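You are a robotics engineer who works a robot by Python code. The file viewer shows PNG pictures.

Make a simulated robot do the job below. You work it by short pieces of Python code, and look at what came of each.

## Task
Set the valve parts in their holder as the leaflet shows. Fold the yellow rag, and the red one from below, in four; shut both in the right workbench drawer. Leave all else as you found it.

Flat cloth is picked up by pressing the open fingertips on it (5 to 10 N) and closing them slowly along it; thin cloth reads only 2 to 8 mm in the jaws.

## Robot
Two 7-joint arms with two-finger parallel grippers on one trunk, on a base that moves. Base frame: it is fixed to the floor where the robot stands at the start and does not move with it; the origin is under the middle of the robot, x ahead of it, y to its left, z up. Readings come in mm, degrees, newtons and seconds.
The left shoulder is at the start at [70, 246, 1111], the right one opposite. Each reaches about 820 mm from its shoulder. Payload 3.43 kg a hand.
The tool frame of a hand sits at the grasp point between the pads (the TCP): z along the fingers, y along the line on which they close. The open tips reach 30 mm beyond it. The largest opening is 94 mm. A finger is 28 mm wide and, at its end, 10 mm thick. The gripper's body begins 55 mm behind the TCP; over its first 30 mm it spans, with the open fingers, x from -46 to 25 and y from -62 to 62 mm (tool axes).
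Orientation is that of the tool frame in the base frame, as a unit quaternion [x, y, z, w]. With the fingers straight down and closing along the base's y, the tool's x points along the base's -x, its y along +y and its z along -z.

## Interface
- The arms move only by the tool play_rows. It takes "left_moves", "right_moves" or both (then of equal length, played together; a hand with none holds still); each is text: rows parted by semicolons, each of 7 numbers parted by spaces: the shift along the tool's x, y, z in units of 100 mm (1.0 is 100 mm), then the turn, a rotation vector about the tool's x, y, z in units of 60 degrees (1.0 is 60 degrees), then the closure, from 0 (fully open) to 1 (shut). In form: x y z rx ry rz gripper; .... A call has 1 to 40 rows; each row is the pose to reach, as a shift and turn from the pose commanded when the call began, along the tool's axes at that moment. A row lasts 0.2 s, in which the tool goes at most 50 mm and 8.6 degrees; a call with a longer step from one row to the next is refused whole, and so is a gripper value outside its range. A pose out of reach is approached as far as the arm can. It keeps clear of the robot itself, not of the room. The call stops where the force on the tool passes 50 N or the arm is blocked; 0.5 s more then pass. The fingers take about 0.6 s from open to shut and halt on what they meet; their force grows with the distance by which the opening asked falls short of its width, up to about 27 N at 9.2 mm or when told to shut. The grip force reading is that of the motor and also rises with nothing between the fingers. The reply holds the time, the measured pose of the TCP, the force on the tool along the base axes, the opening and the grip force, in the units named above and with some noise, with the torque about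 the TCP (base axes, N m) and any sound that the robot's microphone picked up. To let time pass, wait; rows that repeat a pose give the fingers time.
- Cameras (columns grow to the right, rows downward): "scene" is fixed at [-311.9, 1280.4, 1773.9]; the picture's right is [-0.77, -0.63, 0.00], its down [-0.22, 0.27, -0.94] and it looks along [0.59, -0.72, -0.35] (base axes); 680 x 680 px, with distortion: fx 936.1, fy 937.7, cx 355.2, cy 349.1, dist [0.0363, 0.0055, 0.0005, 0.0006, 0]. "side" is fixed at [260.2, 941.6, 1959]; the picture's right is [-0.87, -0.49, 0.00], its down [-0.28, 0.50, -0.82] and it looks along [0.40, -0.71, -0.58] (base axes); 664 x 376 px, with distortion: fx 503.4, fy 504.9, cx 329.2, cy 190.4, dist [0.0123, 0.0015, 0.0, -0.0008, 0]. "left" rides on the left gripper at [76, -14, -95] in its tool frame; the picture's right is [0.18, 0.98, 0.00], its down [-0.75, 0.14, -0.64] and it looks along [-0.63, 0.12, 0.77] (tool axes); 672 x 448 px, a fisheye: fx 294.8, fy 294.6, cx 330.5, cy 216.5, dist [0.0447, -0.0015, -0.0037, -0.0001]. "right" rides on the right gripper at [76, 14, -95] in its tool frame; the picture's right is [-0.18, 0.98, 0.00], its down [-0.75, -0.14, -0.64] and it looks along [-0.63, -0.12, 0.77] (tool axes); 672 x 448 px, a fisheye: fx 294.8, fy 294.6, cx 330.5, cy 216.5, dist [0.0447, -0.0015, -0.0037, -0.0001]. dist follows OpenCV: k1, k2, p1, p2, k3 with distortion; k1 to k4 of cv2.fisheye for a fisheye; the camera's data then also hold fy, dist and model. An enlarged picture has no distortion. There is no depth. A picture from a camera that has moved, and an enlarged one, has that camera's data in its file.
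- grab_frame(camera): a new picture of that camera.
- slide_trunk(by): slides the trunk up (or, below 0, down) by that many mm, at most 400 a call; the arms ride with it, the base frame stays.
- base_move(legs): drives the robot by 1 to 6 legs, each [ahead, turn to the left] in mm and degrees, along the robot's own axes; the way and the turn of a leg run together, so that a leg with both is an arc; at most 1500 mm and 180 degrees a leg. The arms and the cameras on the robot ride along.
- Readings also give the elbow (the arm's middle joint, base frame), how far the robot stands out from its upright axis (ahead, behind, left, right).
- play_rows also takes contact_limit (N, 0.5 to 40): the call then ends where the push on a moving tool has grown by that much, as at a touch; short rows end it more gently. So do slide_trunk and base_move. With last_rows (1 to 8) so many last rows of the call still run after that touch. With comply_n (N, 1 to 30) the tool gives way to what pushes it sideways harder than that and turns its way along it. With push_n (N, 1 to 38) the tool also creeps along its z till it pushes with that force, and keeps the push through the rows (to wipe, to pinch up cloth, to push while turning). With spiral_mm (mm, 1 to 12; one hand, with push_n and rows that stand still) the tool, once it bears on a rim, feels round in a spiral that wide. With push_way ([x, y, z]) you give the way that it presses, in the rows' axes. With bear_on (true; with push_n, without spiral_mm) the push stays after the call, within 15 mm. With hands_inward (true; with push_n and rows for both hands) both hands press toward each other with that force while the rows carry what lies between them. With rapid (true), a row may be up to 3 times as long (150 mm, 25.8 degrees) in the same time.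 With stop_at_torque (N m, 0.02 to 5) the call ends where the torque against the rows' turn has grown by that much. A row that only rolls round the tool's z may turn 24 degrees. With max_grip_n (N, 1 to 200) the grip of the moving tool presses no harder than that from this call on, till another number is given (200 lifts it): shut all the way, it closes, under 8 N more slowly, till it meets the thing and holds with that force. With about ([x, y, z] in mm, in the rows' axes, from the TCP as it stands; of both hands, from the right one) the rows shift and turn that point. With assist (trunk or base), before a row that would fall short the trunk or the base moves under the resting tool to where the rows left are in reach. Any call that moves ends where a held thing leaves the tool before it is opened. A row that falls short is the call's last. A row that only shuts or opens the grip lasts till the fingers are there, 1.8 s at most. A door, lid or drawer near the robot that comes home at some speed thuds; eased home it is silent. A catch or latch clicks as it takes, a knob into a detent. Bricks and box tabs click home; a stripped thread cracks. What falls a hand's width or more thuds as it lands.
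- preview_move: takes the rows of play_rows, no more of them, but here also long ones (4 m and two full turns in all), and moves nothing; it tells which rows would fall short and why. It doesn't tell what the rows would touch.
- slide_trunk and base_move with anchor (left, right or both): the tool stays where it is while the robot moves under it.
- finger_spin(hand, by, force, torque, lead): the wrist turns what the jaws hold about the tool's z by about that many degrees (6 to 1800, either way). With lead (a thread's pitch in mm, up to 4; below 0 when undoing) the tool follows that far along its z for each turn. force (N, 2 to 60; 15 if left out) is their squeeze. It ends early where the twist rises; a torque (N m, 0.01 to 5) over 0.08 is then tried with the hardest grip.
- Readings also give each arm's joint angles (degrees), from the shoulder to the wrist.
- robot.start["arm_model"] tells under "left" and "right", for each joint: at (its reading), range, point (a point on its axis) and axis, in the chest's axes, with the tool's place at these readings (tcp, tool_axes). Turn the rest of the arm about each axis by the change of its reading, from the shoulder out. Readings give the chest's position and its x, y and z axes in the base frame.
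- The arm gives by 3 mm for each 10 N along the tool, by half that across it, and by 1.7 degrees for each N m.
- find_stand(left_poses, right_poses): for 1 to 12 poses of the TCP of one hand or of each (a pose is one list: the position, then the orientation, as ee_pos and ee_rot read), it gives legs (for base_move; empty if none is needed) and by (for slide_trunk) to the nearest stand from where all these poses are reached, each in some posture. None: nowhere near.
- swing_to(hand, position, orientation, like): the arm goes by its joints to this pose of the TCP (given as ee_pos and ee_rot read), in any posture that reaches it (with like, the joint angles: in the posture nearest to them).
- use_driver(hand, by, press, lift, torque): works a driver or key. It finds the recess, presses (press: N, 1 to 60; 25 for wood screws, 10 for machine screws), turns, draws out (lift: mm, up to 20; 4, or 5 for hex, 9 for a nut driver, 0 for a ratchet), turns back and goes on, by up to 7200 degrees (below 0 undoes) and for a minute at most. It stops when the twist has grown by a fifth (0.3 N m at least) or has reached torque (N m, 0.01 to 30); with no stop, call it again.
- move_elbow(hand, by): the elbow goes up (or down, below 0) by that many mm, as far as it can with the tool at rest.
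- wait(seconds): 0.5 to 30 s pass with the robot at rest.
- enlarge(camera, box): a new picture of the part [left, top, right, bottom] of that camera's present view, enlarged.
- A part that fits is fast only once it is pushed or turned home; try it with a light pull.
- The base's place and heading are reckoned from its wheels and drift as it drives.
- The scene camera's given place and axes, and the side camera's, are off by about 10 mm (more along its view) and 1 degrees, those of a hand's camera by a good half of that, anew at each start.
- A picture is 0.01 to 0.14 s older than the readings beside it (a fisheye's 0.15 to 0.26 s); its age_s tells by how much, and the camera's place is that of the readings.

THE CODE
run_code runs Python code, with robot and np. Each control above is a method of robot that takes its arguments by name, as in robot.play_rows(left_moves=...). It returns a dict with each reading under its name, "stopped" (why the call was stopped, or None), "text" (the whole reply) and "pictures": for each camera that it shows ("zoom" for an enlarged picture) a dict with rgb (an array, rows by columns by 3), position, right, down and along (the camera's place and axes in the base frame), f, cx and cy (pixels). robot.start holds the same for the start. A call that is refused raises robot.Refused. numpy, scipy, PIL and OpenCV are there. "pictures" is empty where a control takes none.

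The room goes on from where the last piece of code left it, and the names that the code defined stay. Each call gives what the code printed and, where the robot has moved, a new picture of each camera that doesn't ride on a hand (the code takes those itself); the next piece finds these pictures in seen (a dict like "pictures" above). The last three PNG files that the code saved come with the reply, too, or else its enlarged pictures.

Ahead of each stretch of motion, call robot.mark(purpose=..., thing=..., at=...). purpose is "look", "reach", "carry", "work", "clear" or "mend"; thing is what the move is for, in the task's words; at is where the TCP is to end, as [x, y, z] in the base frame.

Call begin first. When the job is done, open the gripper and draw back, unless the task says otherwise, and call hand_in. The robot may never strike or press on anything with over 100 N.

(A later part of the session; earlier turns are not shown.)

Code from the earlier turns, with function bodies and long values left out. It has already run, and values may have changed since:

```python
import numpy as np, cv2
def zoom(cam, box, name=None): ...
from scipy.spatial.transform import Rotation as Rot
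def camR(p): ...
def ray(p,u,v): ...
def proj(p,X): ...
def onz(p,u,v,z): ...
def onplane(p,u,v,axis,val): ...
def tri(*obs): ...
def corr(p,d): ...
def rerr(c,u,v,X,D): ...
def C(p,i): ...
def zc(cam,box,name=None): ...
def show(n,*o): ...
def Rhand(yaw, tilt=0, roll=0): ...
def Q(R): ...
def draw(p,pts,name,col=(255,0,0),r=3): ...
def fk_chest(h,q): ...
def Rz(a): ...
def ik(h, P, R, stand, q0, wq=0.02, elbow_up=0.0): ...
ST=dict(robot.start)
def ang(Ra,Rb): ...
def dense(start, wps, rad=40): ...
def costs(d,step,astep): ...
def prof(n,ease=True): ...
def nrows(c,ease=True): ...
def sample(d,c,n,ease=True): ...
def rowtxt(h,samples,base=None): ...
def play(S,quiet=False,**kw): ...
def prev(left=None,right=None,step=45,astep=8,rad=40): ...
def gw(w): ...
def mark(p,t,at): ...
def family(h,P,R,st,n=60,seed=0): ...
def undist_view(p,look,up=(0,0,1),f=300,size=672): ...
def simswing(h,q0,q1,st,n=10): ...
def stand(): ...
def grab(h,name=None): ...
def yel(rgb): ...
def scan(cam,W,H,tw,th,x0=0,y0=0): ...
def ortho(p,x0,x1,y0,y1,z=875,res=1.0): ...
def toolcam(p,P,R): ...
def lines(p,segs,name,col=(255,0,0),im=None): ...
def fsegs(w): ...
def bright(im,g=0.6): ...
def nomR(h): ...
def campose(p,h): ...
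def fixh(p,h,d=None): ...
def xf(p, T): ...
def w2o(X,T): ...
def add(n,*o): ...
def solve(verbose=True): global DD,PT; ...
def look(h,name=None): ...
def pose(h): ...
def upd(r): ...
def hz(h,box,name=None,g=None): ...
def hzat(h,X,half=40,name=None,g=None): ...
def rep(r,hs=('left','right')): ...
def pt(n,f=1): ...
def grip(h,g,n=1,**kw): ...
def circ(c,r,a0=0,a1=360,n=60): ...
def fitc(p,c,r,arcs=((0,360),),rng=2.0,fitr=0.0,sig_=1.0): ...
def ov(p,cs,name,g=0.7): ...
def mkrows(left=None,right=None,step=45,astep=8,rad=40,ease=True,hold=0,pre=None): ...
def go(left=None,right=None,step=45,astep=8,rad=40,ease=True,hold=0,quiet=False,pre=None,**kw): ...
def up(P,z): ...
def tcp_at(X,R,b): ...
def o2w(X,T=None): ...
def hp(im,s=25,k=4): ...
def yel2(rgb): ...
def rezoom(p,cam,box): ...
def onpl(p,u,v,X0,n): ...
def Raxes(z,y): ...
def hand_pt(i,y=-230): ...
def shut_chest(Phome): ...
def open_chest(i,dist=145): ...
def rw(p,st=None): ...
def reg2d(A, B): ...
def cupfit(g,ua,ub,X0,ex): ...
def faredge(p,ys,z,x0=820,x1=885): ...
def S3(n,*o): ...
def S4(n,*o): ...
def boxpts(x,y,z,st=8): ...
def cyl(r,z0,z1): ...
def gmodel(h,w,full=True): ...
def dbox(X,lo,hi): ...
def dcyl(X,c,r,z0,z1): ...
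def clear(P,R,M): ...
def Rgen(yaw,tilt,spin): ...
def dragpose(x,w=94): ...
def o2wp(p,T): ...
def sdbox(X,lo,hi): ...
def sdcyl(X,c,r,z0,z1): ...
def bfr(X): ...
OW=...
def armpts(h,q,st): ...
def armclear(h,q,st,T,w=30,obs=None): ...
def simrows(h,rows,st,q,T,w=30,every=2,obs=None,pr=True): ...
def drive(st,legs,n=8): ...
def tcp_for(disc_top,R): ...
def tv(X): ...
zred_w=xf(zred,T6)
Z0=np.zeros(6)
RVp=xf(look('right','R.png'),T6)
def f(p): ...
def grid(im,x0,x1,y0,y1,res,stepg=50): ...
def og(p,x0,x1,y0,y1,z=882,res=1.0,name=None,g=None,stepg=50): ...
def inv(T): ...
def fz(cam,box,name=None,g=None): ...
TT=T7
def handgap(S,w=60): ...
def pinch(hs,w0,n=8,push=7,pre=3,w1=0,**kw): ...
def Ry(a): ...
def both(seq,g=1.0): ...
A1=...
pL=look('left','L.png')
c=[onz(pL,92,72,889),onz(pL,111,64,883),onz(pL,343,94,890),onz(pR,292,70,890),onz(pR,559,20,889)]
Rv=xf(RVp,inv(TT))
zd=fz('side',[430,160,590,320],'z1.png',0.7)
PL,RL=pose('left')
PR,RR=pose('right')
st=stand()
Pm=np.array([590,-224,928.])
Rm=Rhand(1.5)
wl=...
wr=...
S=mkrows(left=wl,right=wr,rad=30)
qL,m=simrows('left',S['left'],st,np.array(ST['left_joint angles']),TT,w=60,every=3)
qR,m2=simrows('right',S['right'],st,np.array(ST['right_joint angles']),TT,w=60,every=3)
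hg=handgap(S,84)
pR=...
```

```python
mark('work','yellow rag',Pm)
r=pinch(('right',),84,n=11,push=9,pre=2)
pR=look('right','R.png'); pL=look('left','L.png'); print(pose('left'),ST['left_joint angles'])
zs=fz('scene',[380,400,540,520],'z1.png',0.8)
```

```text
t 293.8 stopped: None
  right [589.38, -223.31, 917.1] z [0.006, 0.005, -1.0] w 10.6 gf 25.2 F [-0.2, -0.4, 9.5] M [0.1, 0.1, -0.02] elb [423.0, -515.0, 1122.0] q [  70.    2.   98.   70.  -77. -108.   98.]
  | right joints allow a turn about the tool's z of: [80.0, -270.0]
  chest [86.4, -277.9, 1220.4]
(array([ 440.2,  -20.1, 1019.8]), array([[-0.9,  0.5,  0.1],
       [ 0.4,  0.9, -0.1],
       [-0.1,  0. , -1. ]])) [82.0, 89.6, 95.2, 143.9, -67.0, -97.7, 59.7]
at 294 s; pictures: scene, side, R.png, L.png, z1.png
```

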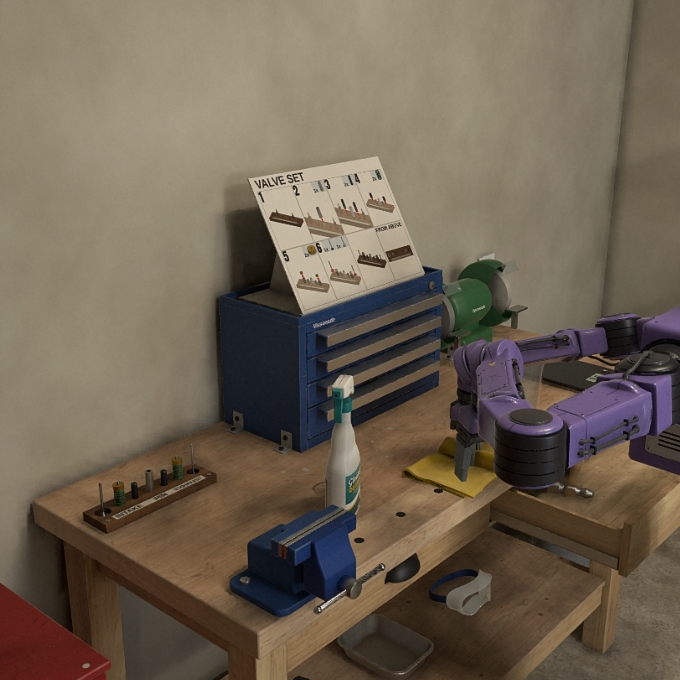

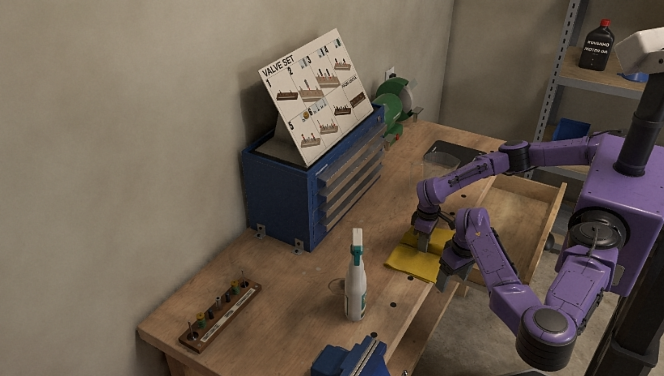

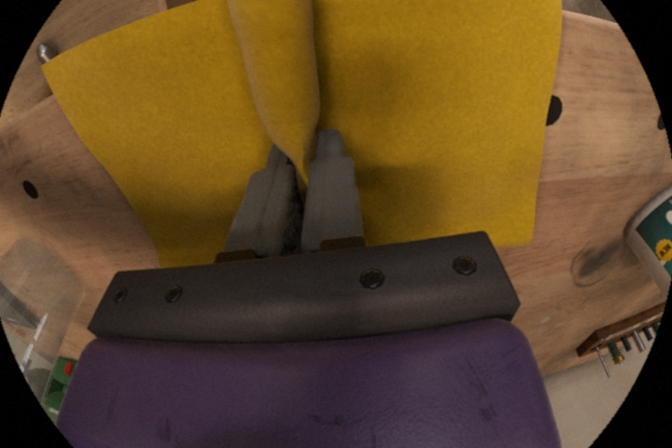

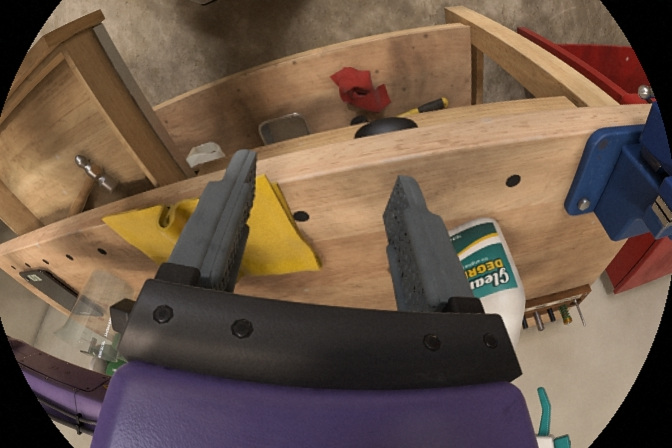

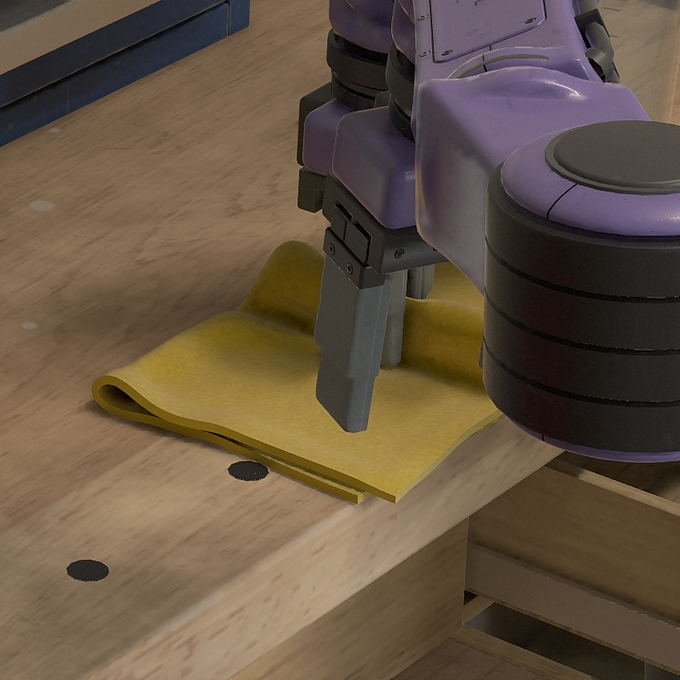

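```python
z=hz('left',[140,190,200,245],'z1.png',0.8)
zred2=hz('left',[320,55,400,125],'z2.png',0.75)
```

```text
at 294 s; pictures: z1.png, z2.png
```

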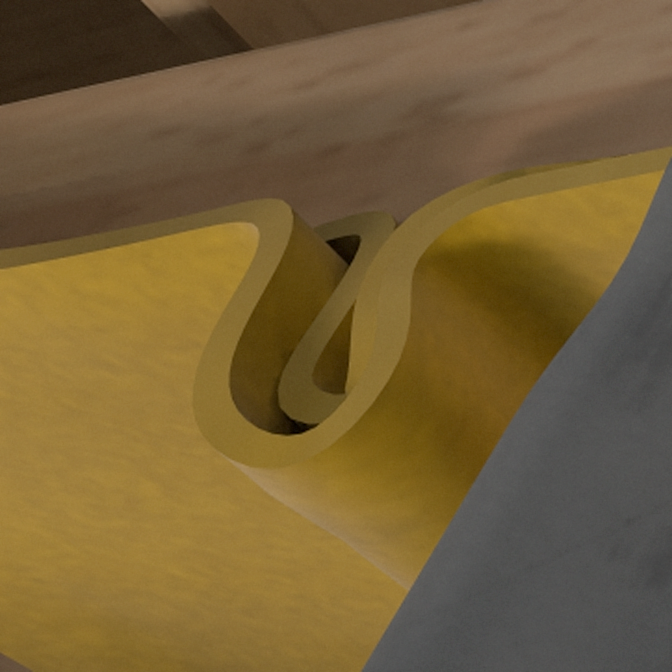

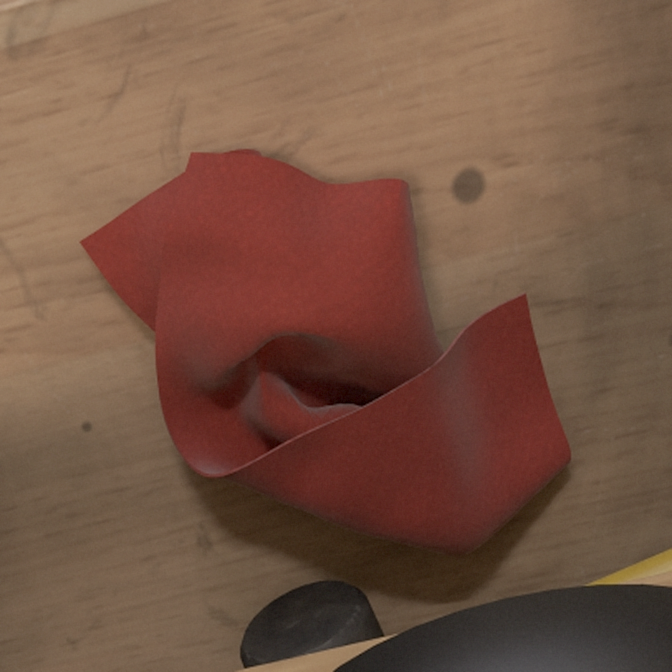

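```python
def wrapT(f,T): return lambda X:f(o2w(X,T))
def mkOD(T,dx=0):
    O={k:wrapT(f,T) for k,f in OW.items()}
    O['benchtop']=lambda X:sdbox(X-np.c_[(X[:,1]+230)*0.013,0*X[:,:2]],(519,-1060,831),(1160,455,878.3))
    O['dfront']=lambda X:sdbox(X-np.c_[(X[:,1]+620)*0.013,0*X[:,:2]],(258+dx,-925,706),(292+dx,-296,829))
    O['dpull']=lambda X:sdbox(X,(226+dx,-668,748),(260+dx,-565,788))
    O['dleft']=lambda X:sdbox(X,(280+dx,-334,706),(800,-300,815))
    O['dright']=lambda X:sdbox(X,(280+dx,-925,706),(800,-900,815))
    O['dfloor']=lambda X:sdbox(X,(280+dx,-925,706),(800,-300,724))
    O['apron']=lambda X:sdbox(X,(535,-320,690),(1100,400,835))
    O['shelf']=lambda X:sdbox(X,(596,-1000,190),(1100,400,234))
    return O
OD=mkOD(TT)
def Rx(a): return Rot.from_euler('x',a,degrees=True).as_matrix()
PR,RR=pose('right'); st=stand()
Rd0=Rhand(-0.8)
wr=[([575,-226,1080],RR,1.0,25),([440,-400,1075],Rd0,1.0,40),([415,-780,1000],Rx(-10)@Rd0,1.0,40),([415,-842,905],Rx(-20)@Rd0,1.0,22)]
print(wr[-1][1][:,2])
S=mkrows(right=wr,rad=70)
qR,m2=simrows('right',S['right'],st,np.array(ST['right_joint angles']),Z0,w=10,every=3,obs=OD)
PL,RL=pose('left'); print(handgap({'left':[(PL,RL,0)]*len(S['right']),'right':S['right']},70))
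for P_,a in (([415,-810,850],-28),([415,-770,790],-38),([415,-725,762],-45)):
    qR,e,pts=ik('right',P_,Rx(a)@Rd0,st,qR); print(P_,np.round(qR),round(e,1),np.round(pts[3]),armclear('right',qR,st,Z0,10,OD),armclear('right',qR,st,Z0,40,OD))
print(robot.preview_move(right_moves=rowtxt('right',S['right']))['text'])
```

```text
[ 0.  -0.3 -0.9]
0 [589.0, -223.0, 927.0] e 0.0 elb [423.0, -517.0, 1127.0] q [70, 2, 98, 71, -76, -109, 99] (19, 'benchtop')
3 [582.0, -225.0, 996.0] e 0.0 elb [433.0, -526.0, 1163.0] q [78, 4, 100, 76, -65, -117, 106] (88, 'benchtop')
6 [564.0, -241.0, 1064.0] e 0.0 elb [438.0, -549.0, 1204.0] q [86, 8, 100, 84, -53, -123, 114] (156, 'benchtop')
9 [496.0, -328.0, 1077.0] e 0.0 elb [412.0, -649.0, 1215.0] q [88, 29, 100, 111, -47, -122, 123] (159, 'jug')
12 [441.0, -433.0, 1068.0] e 0.0 elb [339.0, -746.0, 1211.0] q [85, 53, 102, 132, -45, -122, 120] (154, 'jug')
15 [430.0, -549.0, 1045.0] e 0.0 elb [231.0, -805.0, 1210.0] q [79, 77, 104, 138, -50, -121, 100] (144, 'jug')
18 [422.0, -667.0, 1022.0] e 0.0 elb [136.0, -817.0, 1227.0] q [76, 97, 101, 135, -60, -112, 73] (136, 'benchtop')
21 [416.0, -770.0, 992.0] e 0.0 elb [94.0, -812.0, 1234.0] q [76, 105, 95, 125, -70, -101, 52] (115, 'benchtop')
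24 [415.0, -816.0, 945.0] e 0.0 elb [99.0, -813.0, 1231.0] q [73, 104, 88, 119, -84, -92, 46] (89, 'benchtop')
27 [415.0, -842.0, 905.0] e 0.0 elb [113.0, -815.0, 1226.0] q [70, 101, 84, 114, -94, -85, 46] (75, 'dright')
[115, 111, 110, 110, 112, 117, 131, 138, 155, 179, 208, 243, 279, 316, 354, 391, 428, 461, 495, 530, 562, 583, 591, 596, 600, 603, 606, 608]
[415, -810, 850] [  65.   92.   79.  115. -108.  -86.   63.] 0.0 [ 154. -817. 1206.] (51, 'benchtop') (51, 'benchtop')
[415, -770, 790] [  59.   77.   74.  110. -117.  -95.   85.] 0.0 [ 216. -804. 1164.] (23, 'dfront') (23, 'dfront')
[415, -725, 762] [  55.   64.   72.  106. -114. -108.  100.] 0.0 [ 258. -779. 1126.] (6, 'dfloor') (-5, 'dfloor')
every row is in reach
at 294 s; pictures: scene, side
```

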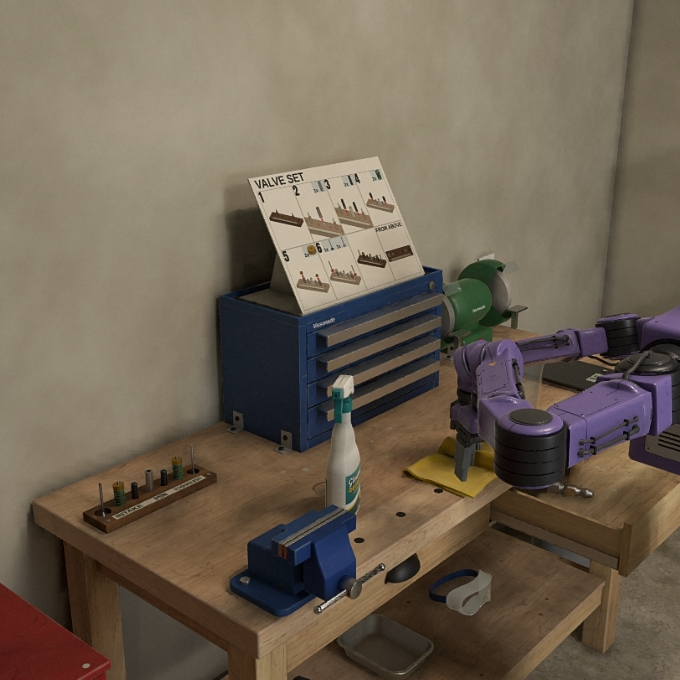

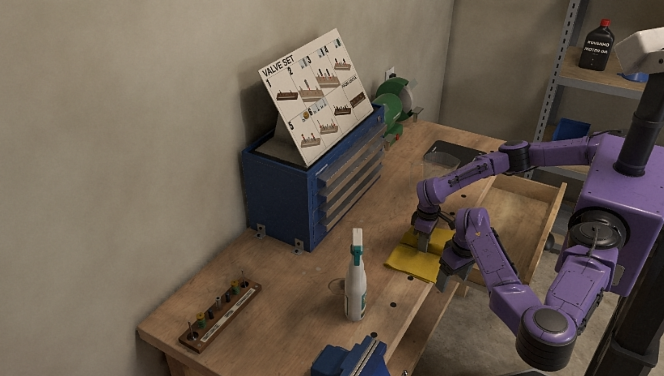

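```python
mark('work','yellow rag',[490,-335,1077])
r=go(right=[([575,-226,1080],RR,1.0,22),([490,-335,1077],Rd0,1.0,35)],rad=70)
pR=look('right','R.png'); pL=look('left','L.png')
zs=fz('side',[390,170,520,290],'z1.png',0.8)
```

```text
t 297.0 stopped: None
  right [491.34, -335.5, 1073.26] z [-0.006, 0.0, -1.0] w 10.2 gf 24.8 F [0.6, 0.0, -0.9] M [0.01, 0.1, 0.03] elb [409.0, -656.0, 1211.0] q [  87.   30.  100.  113.  -46. -123.  124.]
  | right joints allow a turn about the tool's z of: [130.0, -320.0]
  chest [87.7, -277.7, 1221.4]
at 298 s; pictures: scene, side, R.png, L.png, z1.png
```

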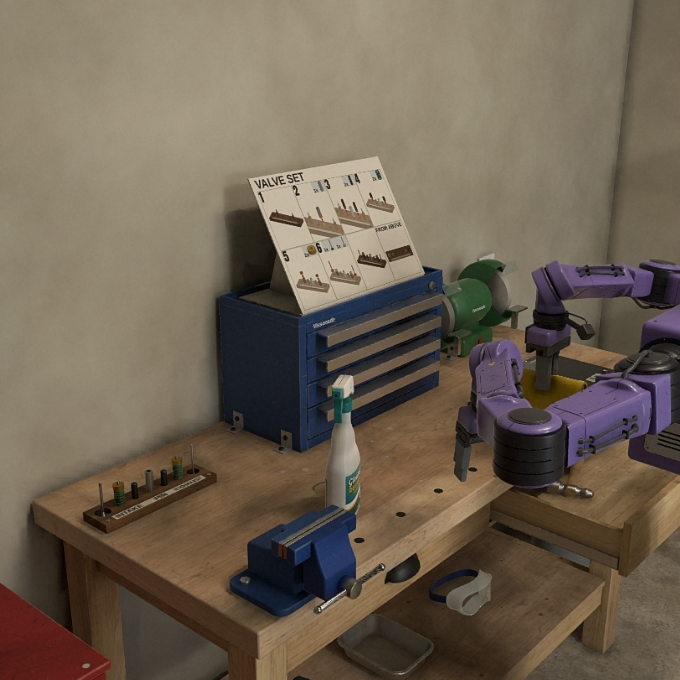

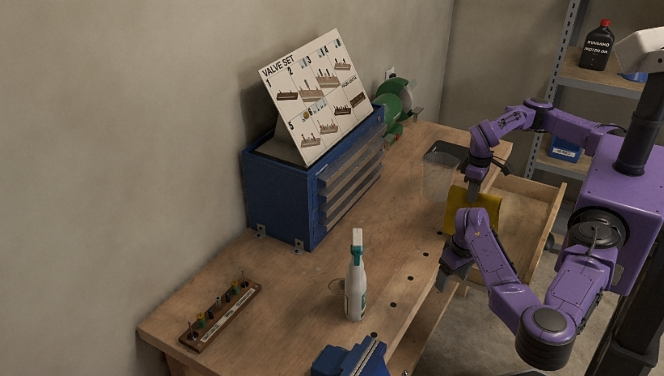

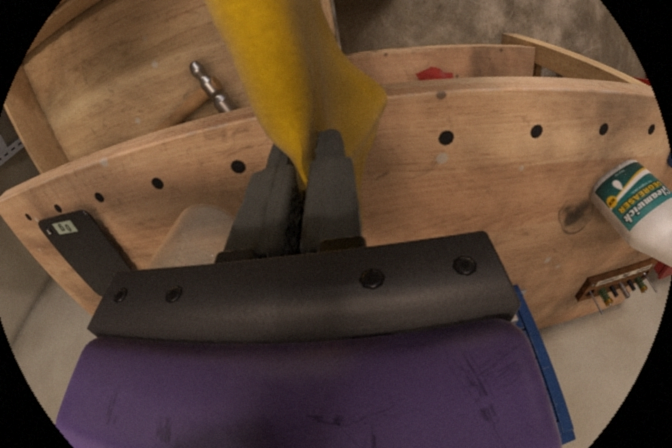

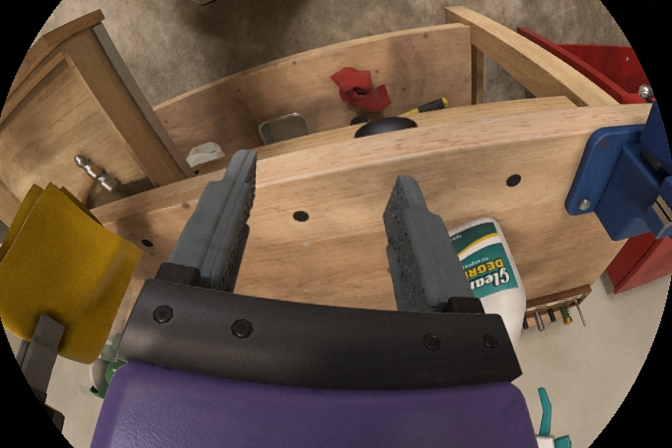

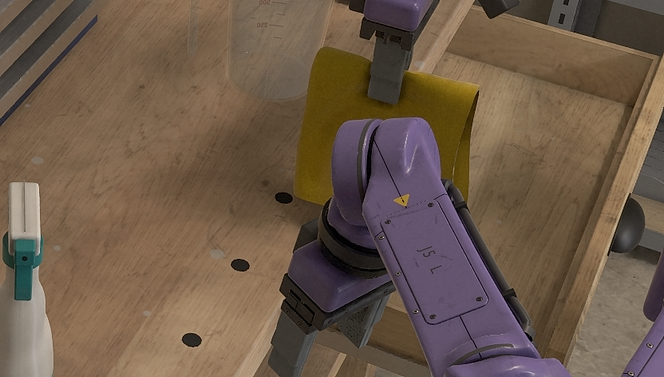

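```python
wr=[([435,-480,1060],Rd0,1.0,38),([415,-770,990],Rx(-18)@Rd0,1.0,38),([415,-812,895],Rx(-32)@Rd0,1.0,20)]
S=mkrows(right=wr,rad=70)
qR,m2=simrows('right',S['right'],stand(),np.array(ST['right_joint angles']),Z0,w=10,every=4,obs=OD)
mark('carry','yellow rag',[415,-725,770])
r=play(S)
pR=look('right','R.png'); pL=look('left')
zs=fz('side',[470,160,590,280],'z1.png',0.75)
z=hzat('left',[415,-840,800],45,'z2.png',0.75)
```

```text
0 [486.0, -350.0, 1072.0] e 0.0 elb [402.0, -670.0, 1210.0] q [86, 34, 100, 116, -46, -123, 123] (150, 'jug')
4 [440.0, -483.0, 1057.0] e 0.0 elb [290.0, -780.0, 1202.0] q [80, 64, 106, 135, -47, -121, 111] (145, 'jug')
8 [425.0, -629.0, 1024.0] e 0.0 elb [169.0, -816.0, 1220.0] q [74, 90, 104, 137, -59, -117, 85] (136, 'benchtop')
12 [416.0, -759.0, 981.0] e 0.0 elb [109.0, -814.0, 1236.0] q [71, 102, 96, 129, -79, -104, 61] (108, 'benchtop')
16 [415.0, -803.0, 916.0] e 0.0 elb [130.0, -816.0, 1225.0] q [65, 98, 88, 123, -99, -96, 64] (76, 'benchtop')
18 [415.0, -812.0, 895.0] e 0.0 elb [141.0, -817.0, 1219.0] q [63, 95, 86, 120, -105, -95, 66] (59, 'benchtop')
t 302.5 stopped: None
  right [413.26, -811.82, 896.15] z [0.003, -0.529, -0.849] w 10.1 gf 24.0 F [0.2, -0.7, 0.1] M [0.26, -0.02, -0.02] elb [139.0, -817.0, 1219.0] q [  61.   96.   88.  121. -105.  -95.   66.]
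  | right joints allow a turn about the tool's z of: [100.0, -230.0]
  chest [87.6, -278.1, 1219.7]
at 303 s; pictures: scene, side, R.png, z1.png, z2.png
```

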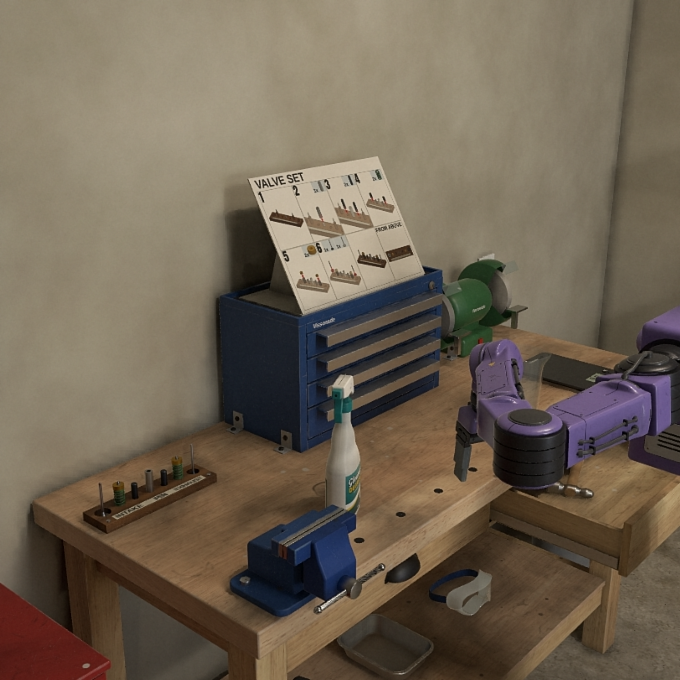

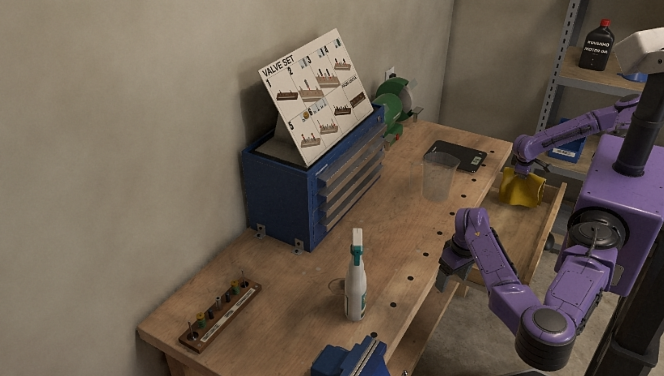

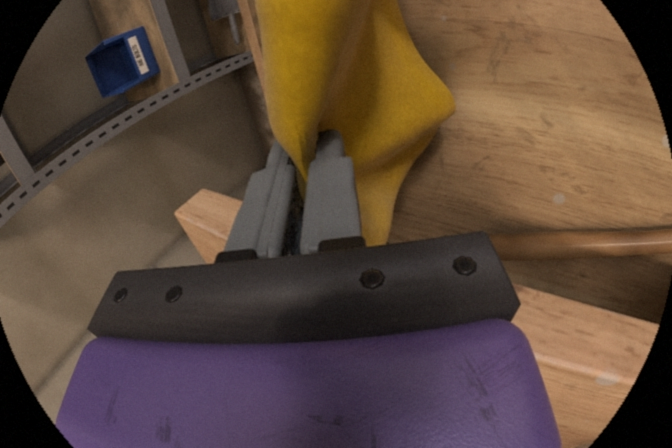

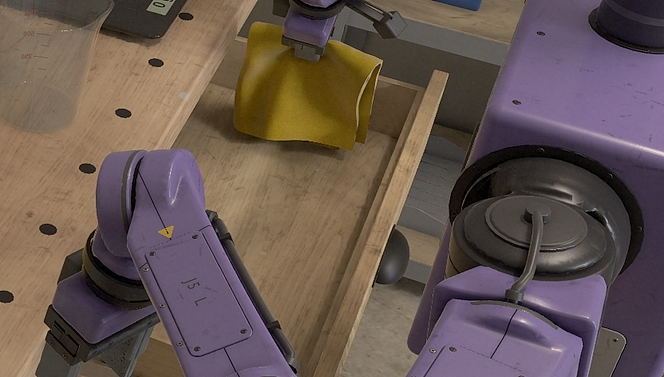

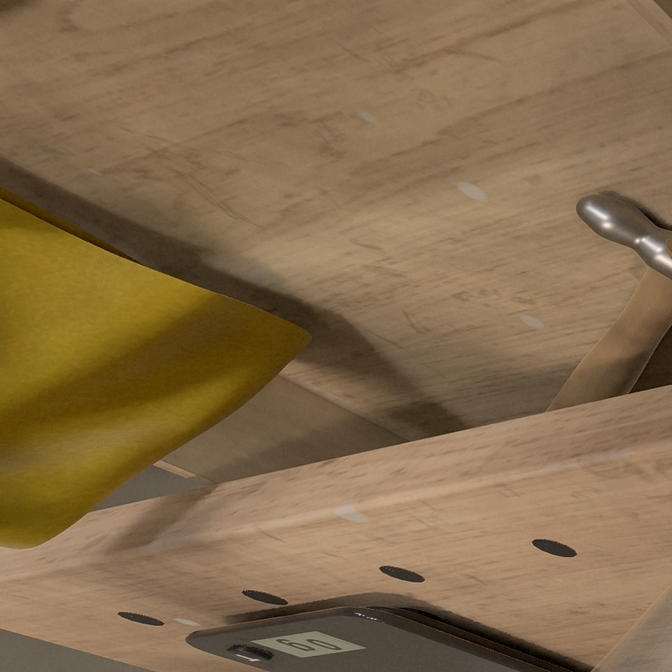

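```python
for u in ((262,140),(268,140),(280,141),(300,143)): show('bulge',(pR,455,105),(zs,*u))
show('far corner',(z,311,340),(zs,234,128))
show('far corner b',(pR,385,245),(zs,234,128))
z3=hz('left',[0,130,70,260],'z2.png',0.75)
z4=fz('side',[492,160,552,215],'z1.png',0.7)
z5=hz('right',[220,0,480,260],'z3.png',0.75)
```

```text
bulge [ 437.1 -787.4  743. ] [6.3 6.3]
bulge [ 432.3 -785.8  748. ] [3.6 3.6]
bulge [ 422.9 -782.7  756.7] [2.2 2.2]
bulge [ 407.5 -777.4  770.7] [11.7 11.7]
far corner [ 481.3 -797.5  744.4] [0.9 0.9]
far corner b [ 495.7 -795.8  793.5] [43.3 43.3]
at 303 s; pictures: z2.png, z1.png, z3.png
```

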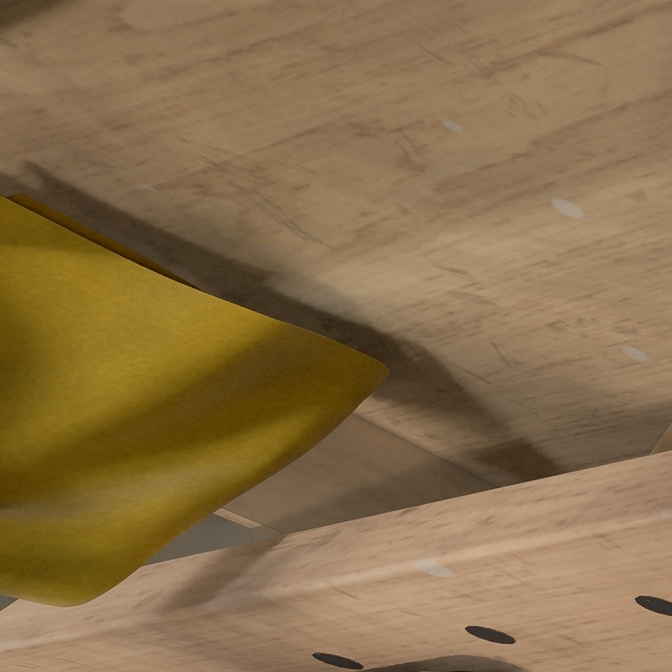

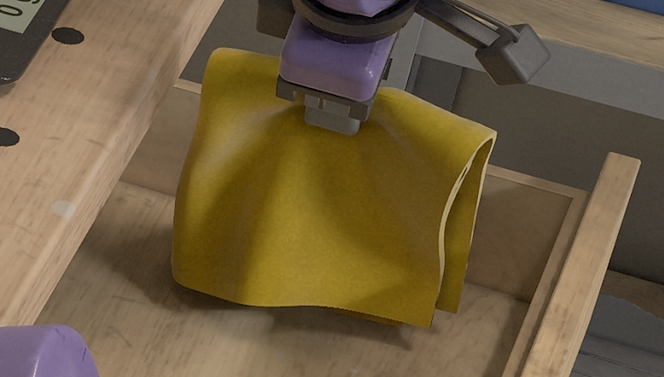

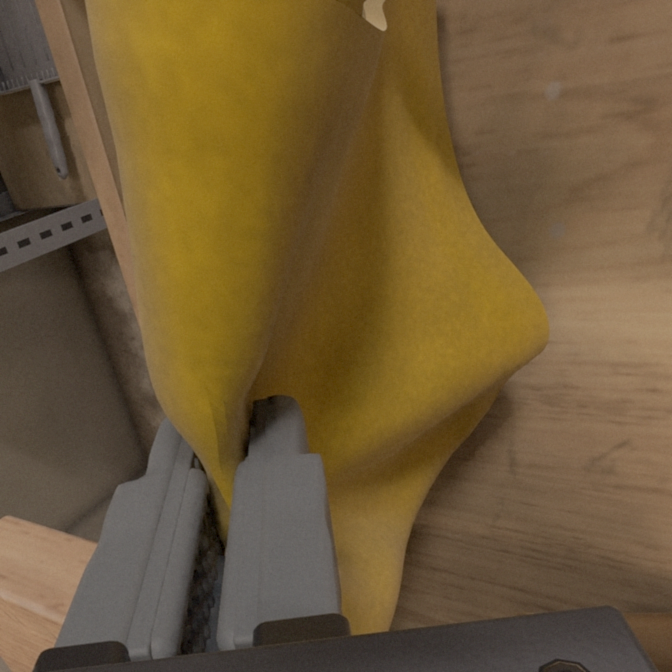

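```python
wr=[([415,-860,878],Rx(-34)@Rd0,1.0,16),([415,-805,864],Rx(-35)@Rd0,1.0,14),([415,-760,838],Rx(-37)@Rd0,1.0,14)]
S=mkrows(right=wr,rad=12)
qR,m2=simrows('right',S['right'],stand(),np.array(ST['right_joint angles']),Z0,w=10,every=4,obs=OD)
r=play(S)
pR=look('right','R.png')
z4=fz('side',[485,160,560,230],'z1.png',0.7)
z3=hz('left',[0,130,80,260],'z2.png',0.75)
```

```text
0 [413.0, -818.0, 894.0] e 0.0 elb [138.0, -817.0, 1219.0] q [61, 96, 88, 120, -105, -94, 65] (60, 'benchtop')
4 [415.0, -838.0, 872.0] e 0.0 elb [147.0, -817.0, 1213.0] q [59, 94, 86, 115, -110, -90, 64] (51, 'benchtop')
8 [415.0, -786.0, 853.0] e 0.0 elb [174.0, -815.0, 1194.0] q [58, 87, 84, 119, -111, -98, 77] (51, 'benchtop')
11 [415.0, -760.0, 838.0] e 0.0 elb [193.0, -811.0, 1180.0] q [56, 83, 83, 119, -111, -103, 84] (51, 'benchtop')
t 305.7 stopped: None
  right [415.4, -761.06, 838.28] z [-0.004, -0.602, -0.798] w 10.1 gf 24.9 F [1.1, -1.8, 0.2] M [0.37, 0.08, -0.11] elb [195.0, -811.0, 1180.0] q [  59.   82.   81.  118. -110. -103.   84.]
  | right joints allow a turn about the tool's z of: [80.0, -250.0]
  chest [87.6, -278.0, 1219.6]
at 306 s; pictures: scene, side, R.png, z1.png, z2.png
```

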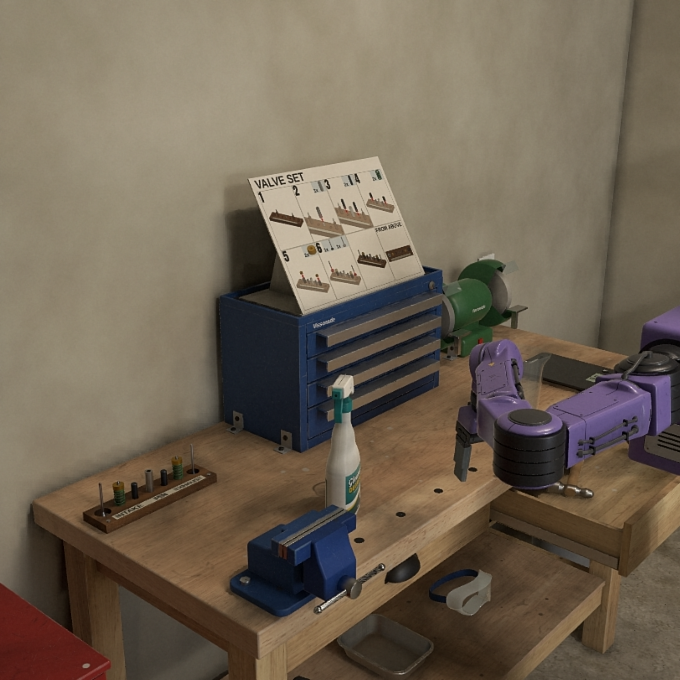

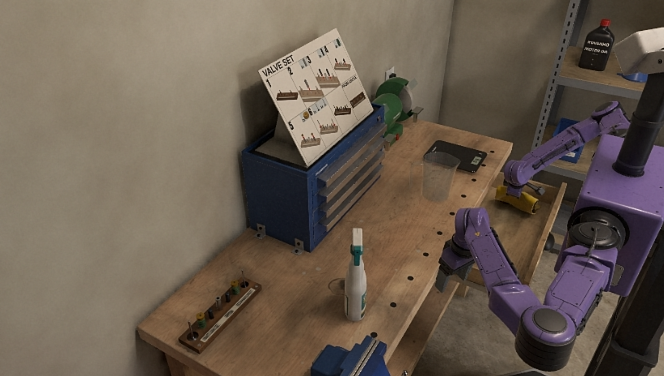

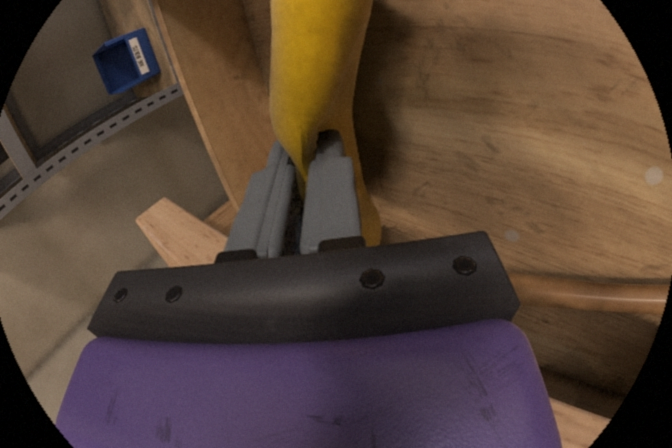

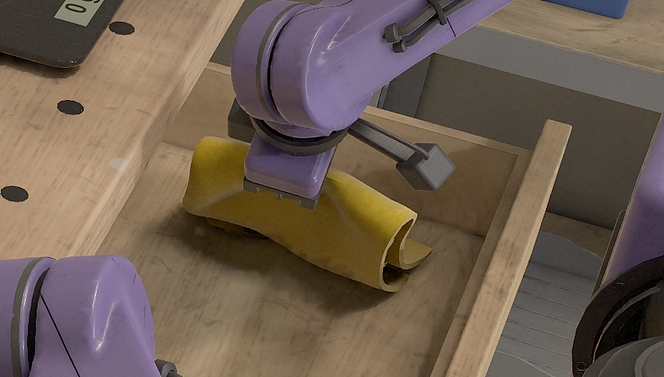

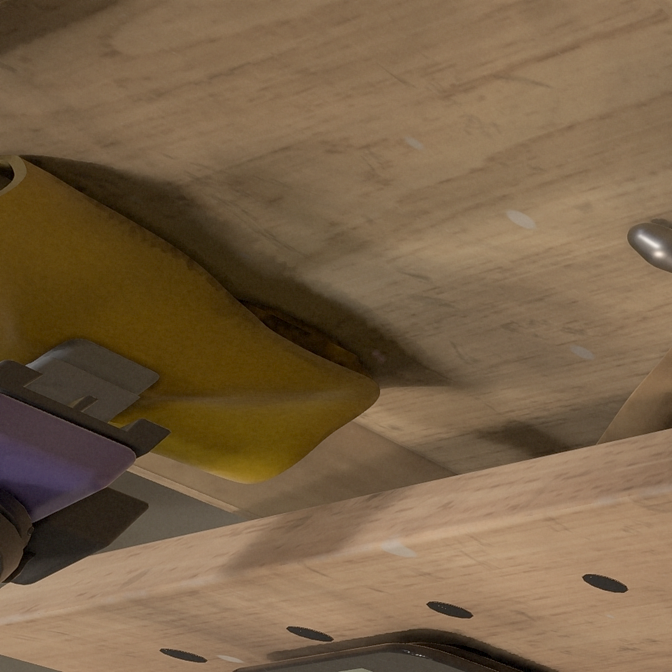

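```python
X=onz(z3,300,335,730); print(X)
z6=hzat('left',X,14,'z2.png',0.5)
z4=fz('side',[492,185,540,222],'z1.png',0.5)
```

```text
[ 457.4 -822.7  730. ]
at 306 s; pictures: z2.png, z1.png
```

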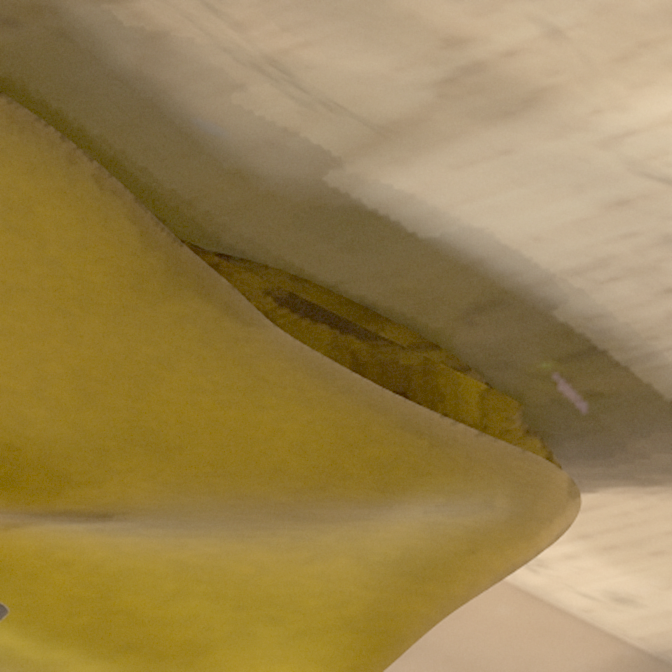

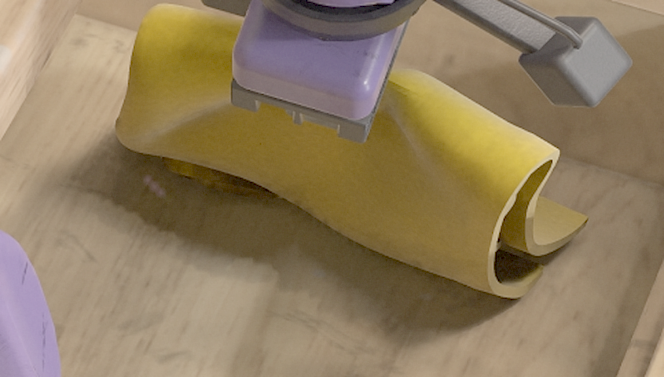

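```python
wr=[([415,-715,836],Rx(-39)@Rd0,1.0,14),([415,-685,822],Rx(-40)@Rd0,1.0,14)]
r=go(right=wr,rad=15)
pR=look('right','R.png')
z4=fz('side',[485,180,545,230],'z1.png',0.55)
z6=hzat('left',[440,-770,745],28,'z2.png',0.55)
```

```text
t 308.2 stopped: None
  right [415.39, -685.3, 821.3] z [-0.002, -0.645, -0.764] w 10.1 gf 23.9 F [0.2, -1.5, -0.1] M [0.31, -0.03, 0.01] elb [244.0, -790.0, 1142.0] q [  55.   69.   81.  119. -104. -119.  103.]
  | right joints allow a turn about the tool's z of: [70.0, -270.0]
  chest [87.7, -277.9, 1219.5]
at 308 s; pictures: scene, side, R.png, z1.png, z2.png
```

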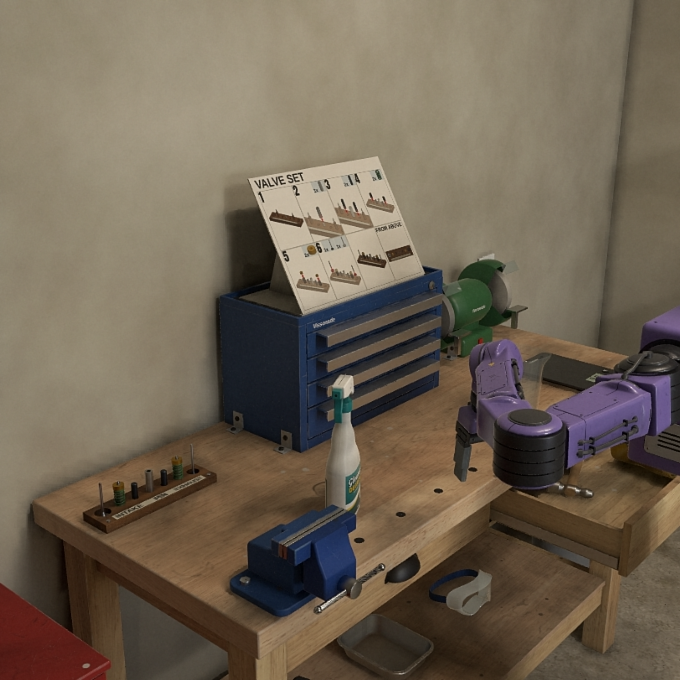

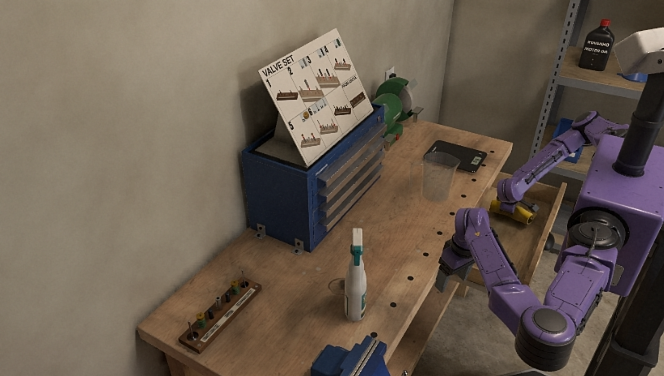

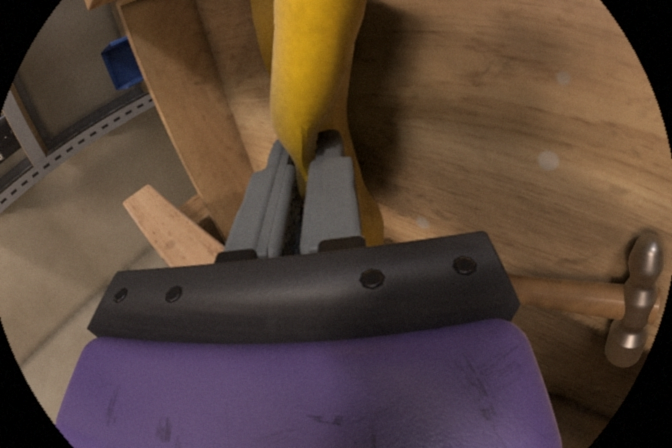

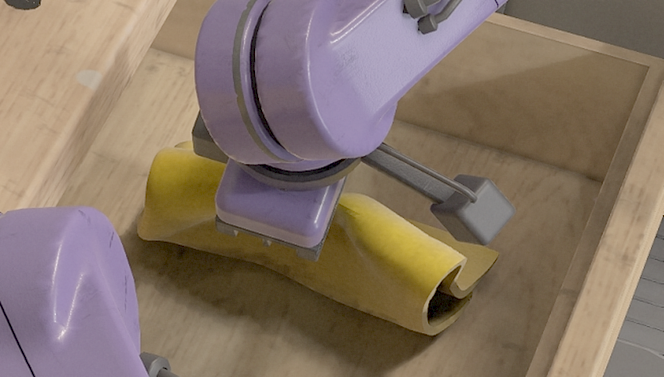

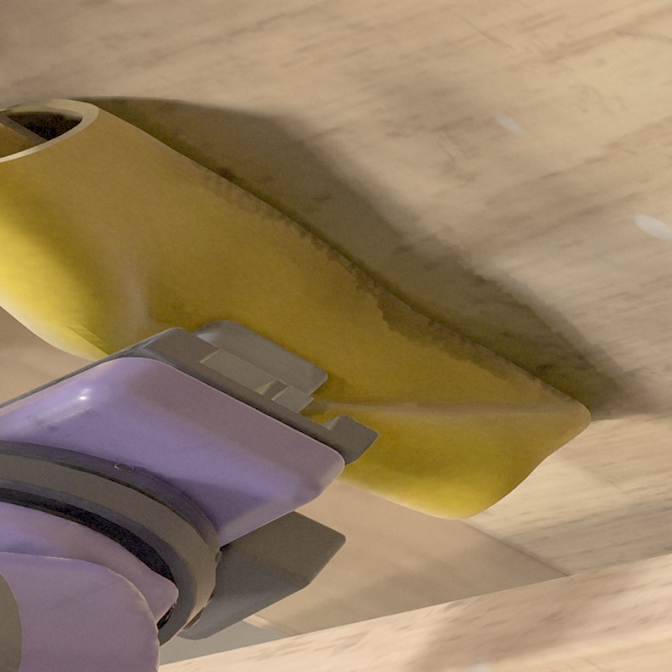

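```python
wr=[([415,-672,795],Rx(-44)@Rd0,1.0,12),([415,-660,774],Rx(-48)@Rd0,1.0,10)]
S=mkrows(right=wr,rad=10)
qR,m2=simrows('right',S['right'],stand(),np.array(ST['right_joint angles']),Z0,w=10,every=3,obs=OD)
r=play(S)
pR=look('right','R.png')
z4=fz('side',[485,180,545,235],'z1.png',0.55)
z6=hzat('left',[420,-740,745],34,'z2.png',0.55)
```

```text
0 [415.0, -683.0, 817.0] e 0.0 elb [246.0, -788.0, 1139.0] q [55, 69, 80, 118, -105, -119, 104] (39, 'dfront')
3 [415.0, -670.0, 791.0] e 0.0 elb [267.0, -771.0, 1115.0] q [52, 62, 78, 113, -105, -124, 110] (20, 'dfront')
6 [415.0, -660.0, 774.0] e 0.0 elb [281.0, -755.0, 1098.0] q [51, 56, 77, 108, -104, -128, 115] (19, 'dfloor')
t 310.1 stopped: None
  right [414.85, -659.59, 774.25] z [0.003, -0.741, -0.672] w 10.1 gf 24.3 F [0.1, -0.9, -0.1] M [0.2, -0.02, -0.02] elb [283.0, -755.0, 1100.0] q [  52.   56.   76.  108. -104. -127.  115.]
  | right joints allow a turn about the tool's z of: [60.0, -290.0]
  chest [87.7, -277.9, 1219.5]
at 310 s; pictures: scene, side, R.png, z1.png, z2.png
```

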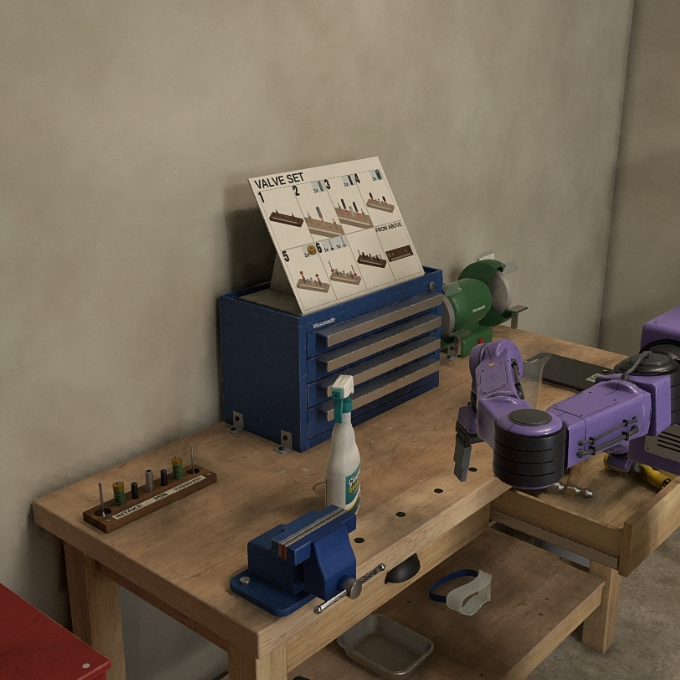

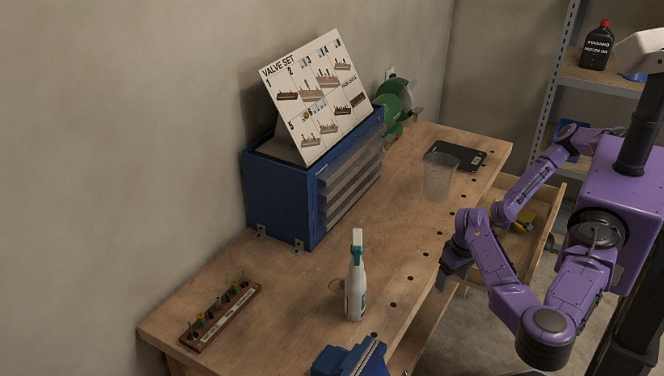

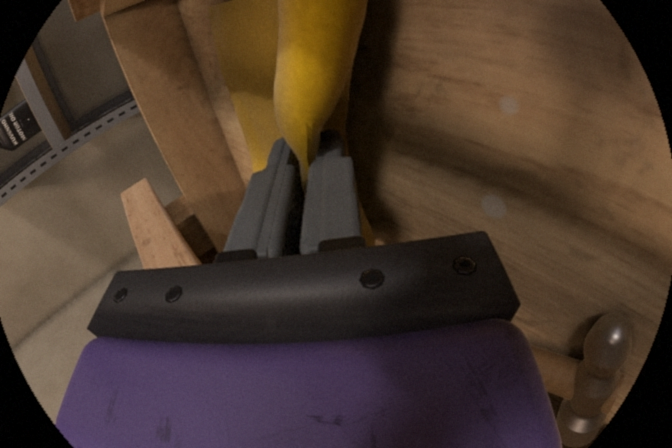

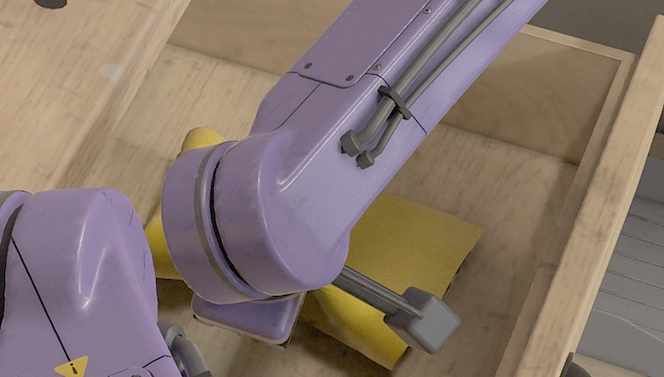

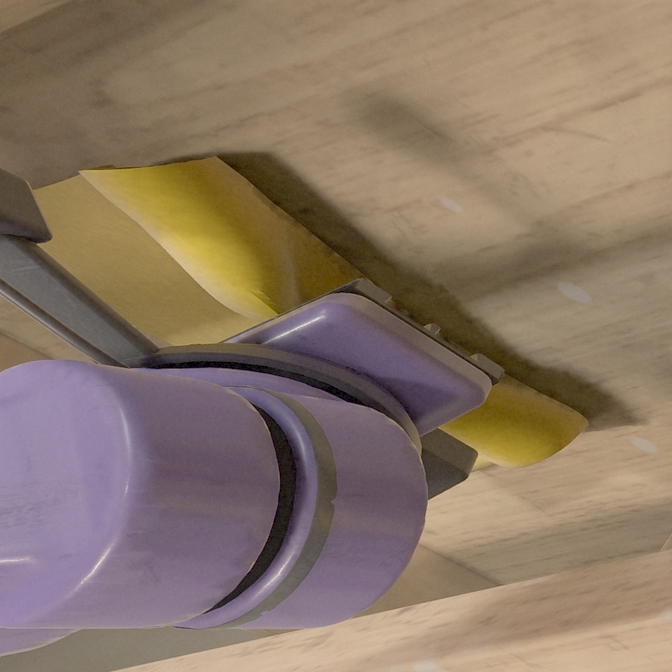

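```python
zr1=xf(zred_w,inv(TT))
zred2=hz('left',[320,55,400,125],'z2.png',0.75)
for nm,a,b in (('A',(100,421),(80,241)),('B',(165,312),(191,152)),('C',(430,211),(526,294)),('D?',(501,281),(571,457)),('E',(331,209),(407,181)),('loop',(228,488),(214,476)),('knot',(367,179),(468,185)),('dot',(130,521),(87,427))):
    show(nm,(zr1,*a),(zred2,*b))
og(zred2,600,860,-140,140,z=238,res=0.4,name='o1.png',g=0.7)
```

```text
A [665.2 -89.8 243. ] [2.8 2.8]
B [643.4 -42.8 250.8] [3.1 3.1]
C [728.   65.8 240.7] [2.9 2.9]
D? [790.8  74.8 248.3] [3.4 3.4]
E [669.4  28.8 261.4] [2.6 2.6]
loop [762.7 -62.1 247.9] [2.8 2.8]
knot [683.1  50.3 243.5] [2.8 2.8]
dot [ 733.7 -106.   240.2] [3.2 3.2]
at 310 s; pictures: z2.png, o1.png
```

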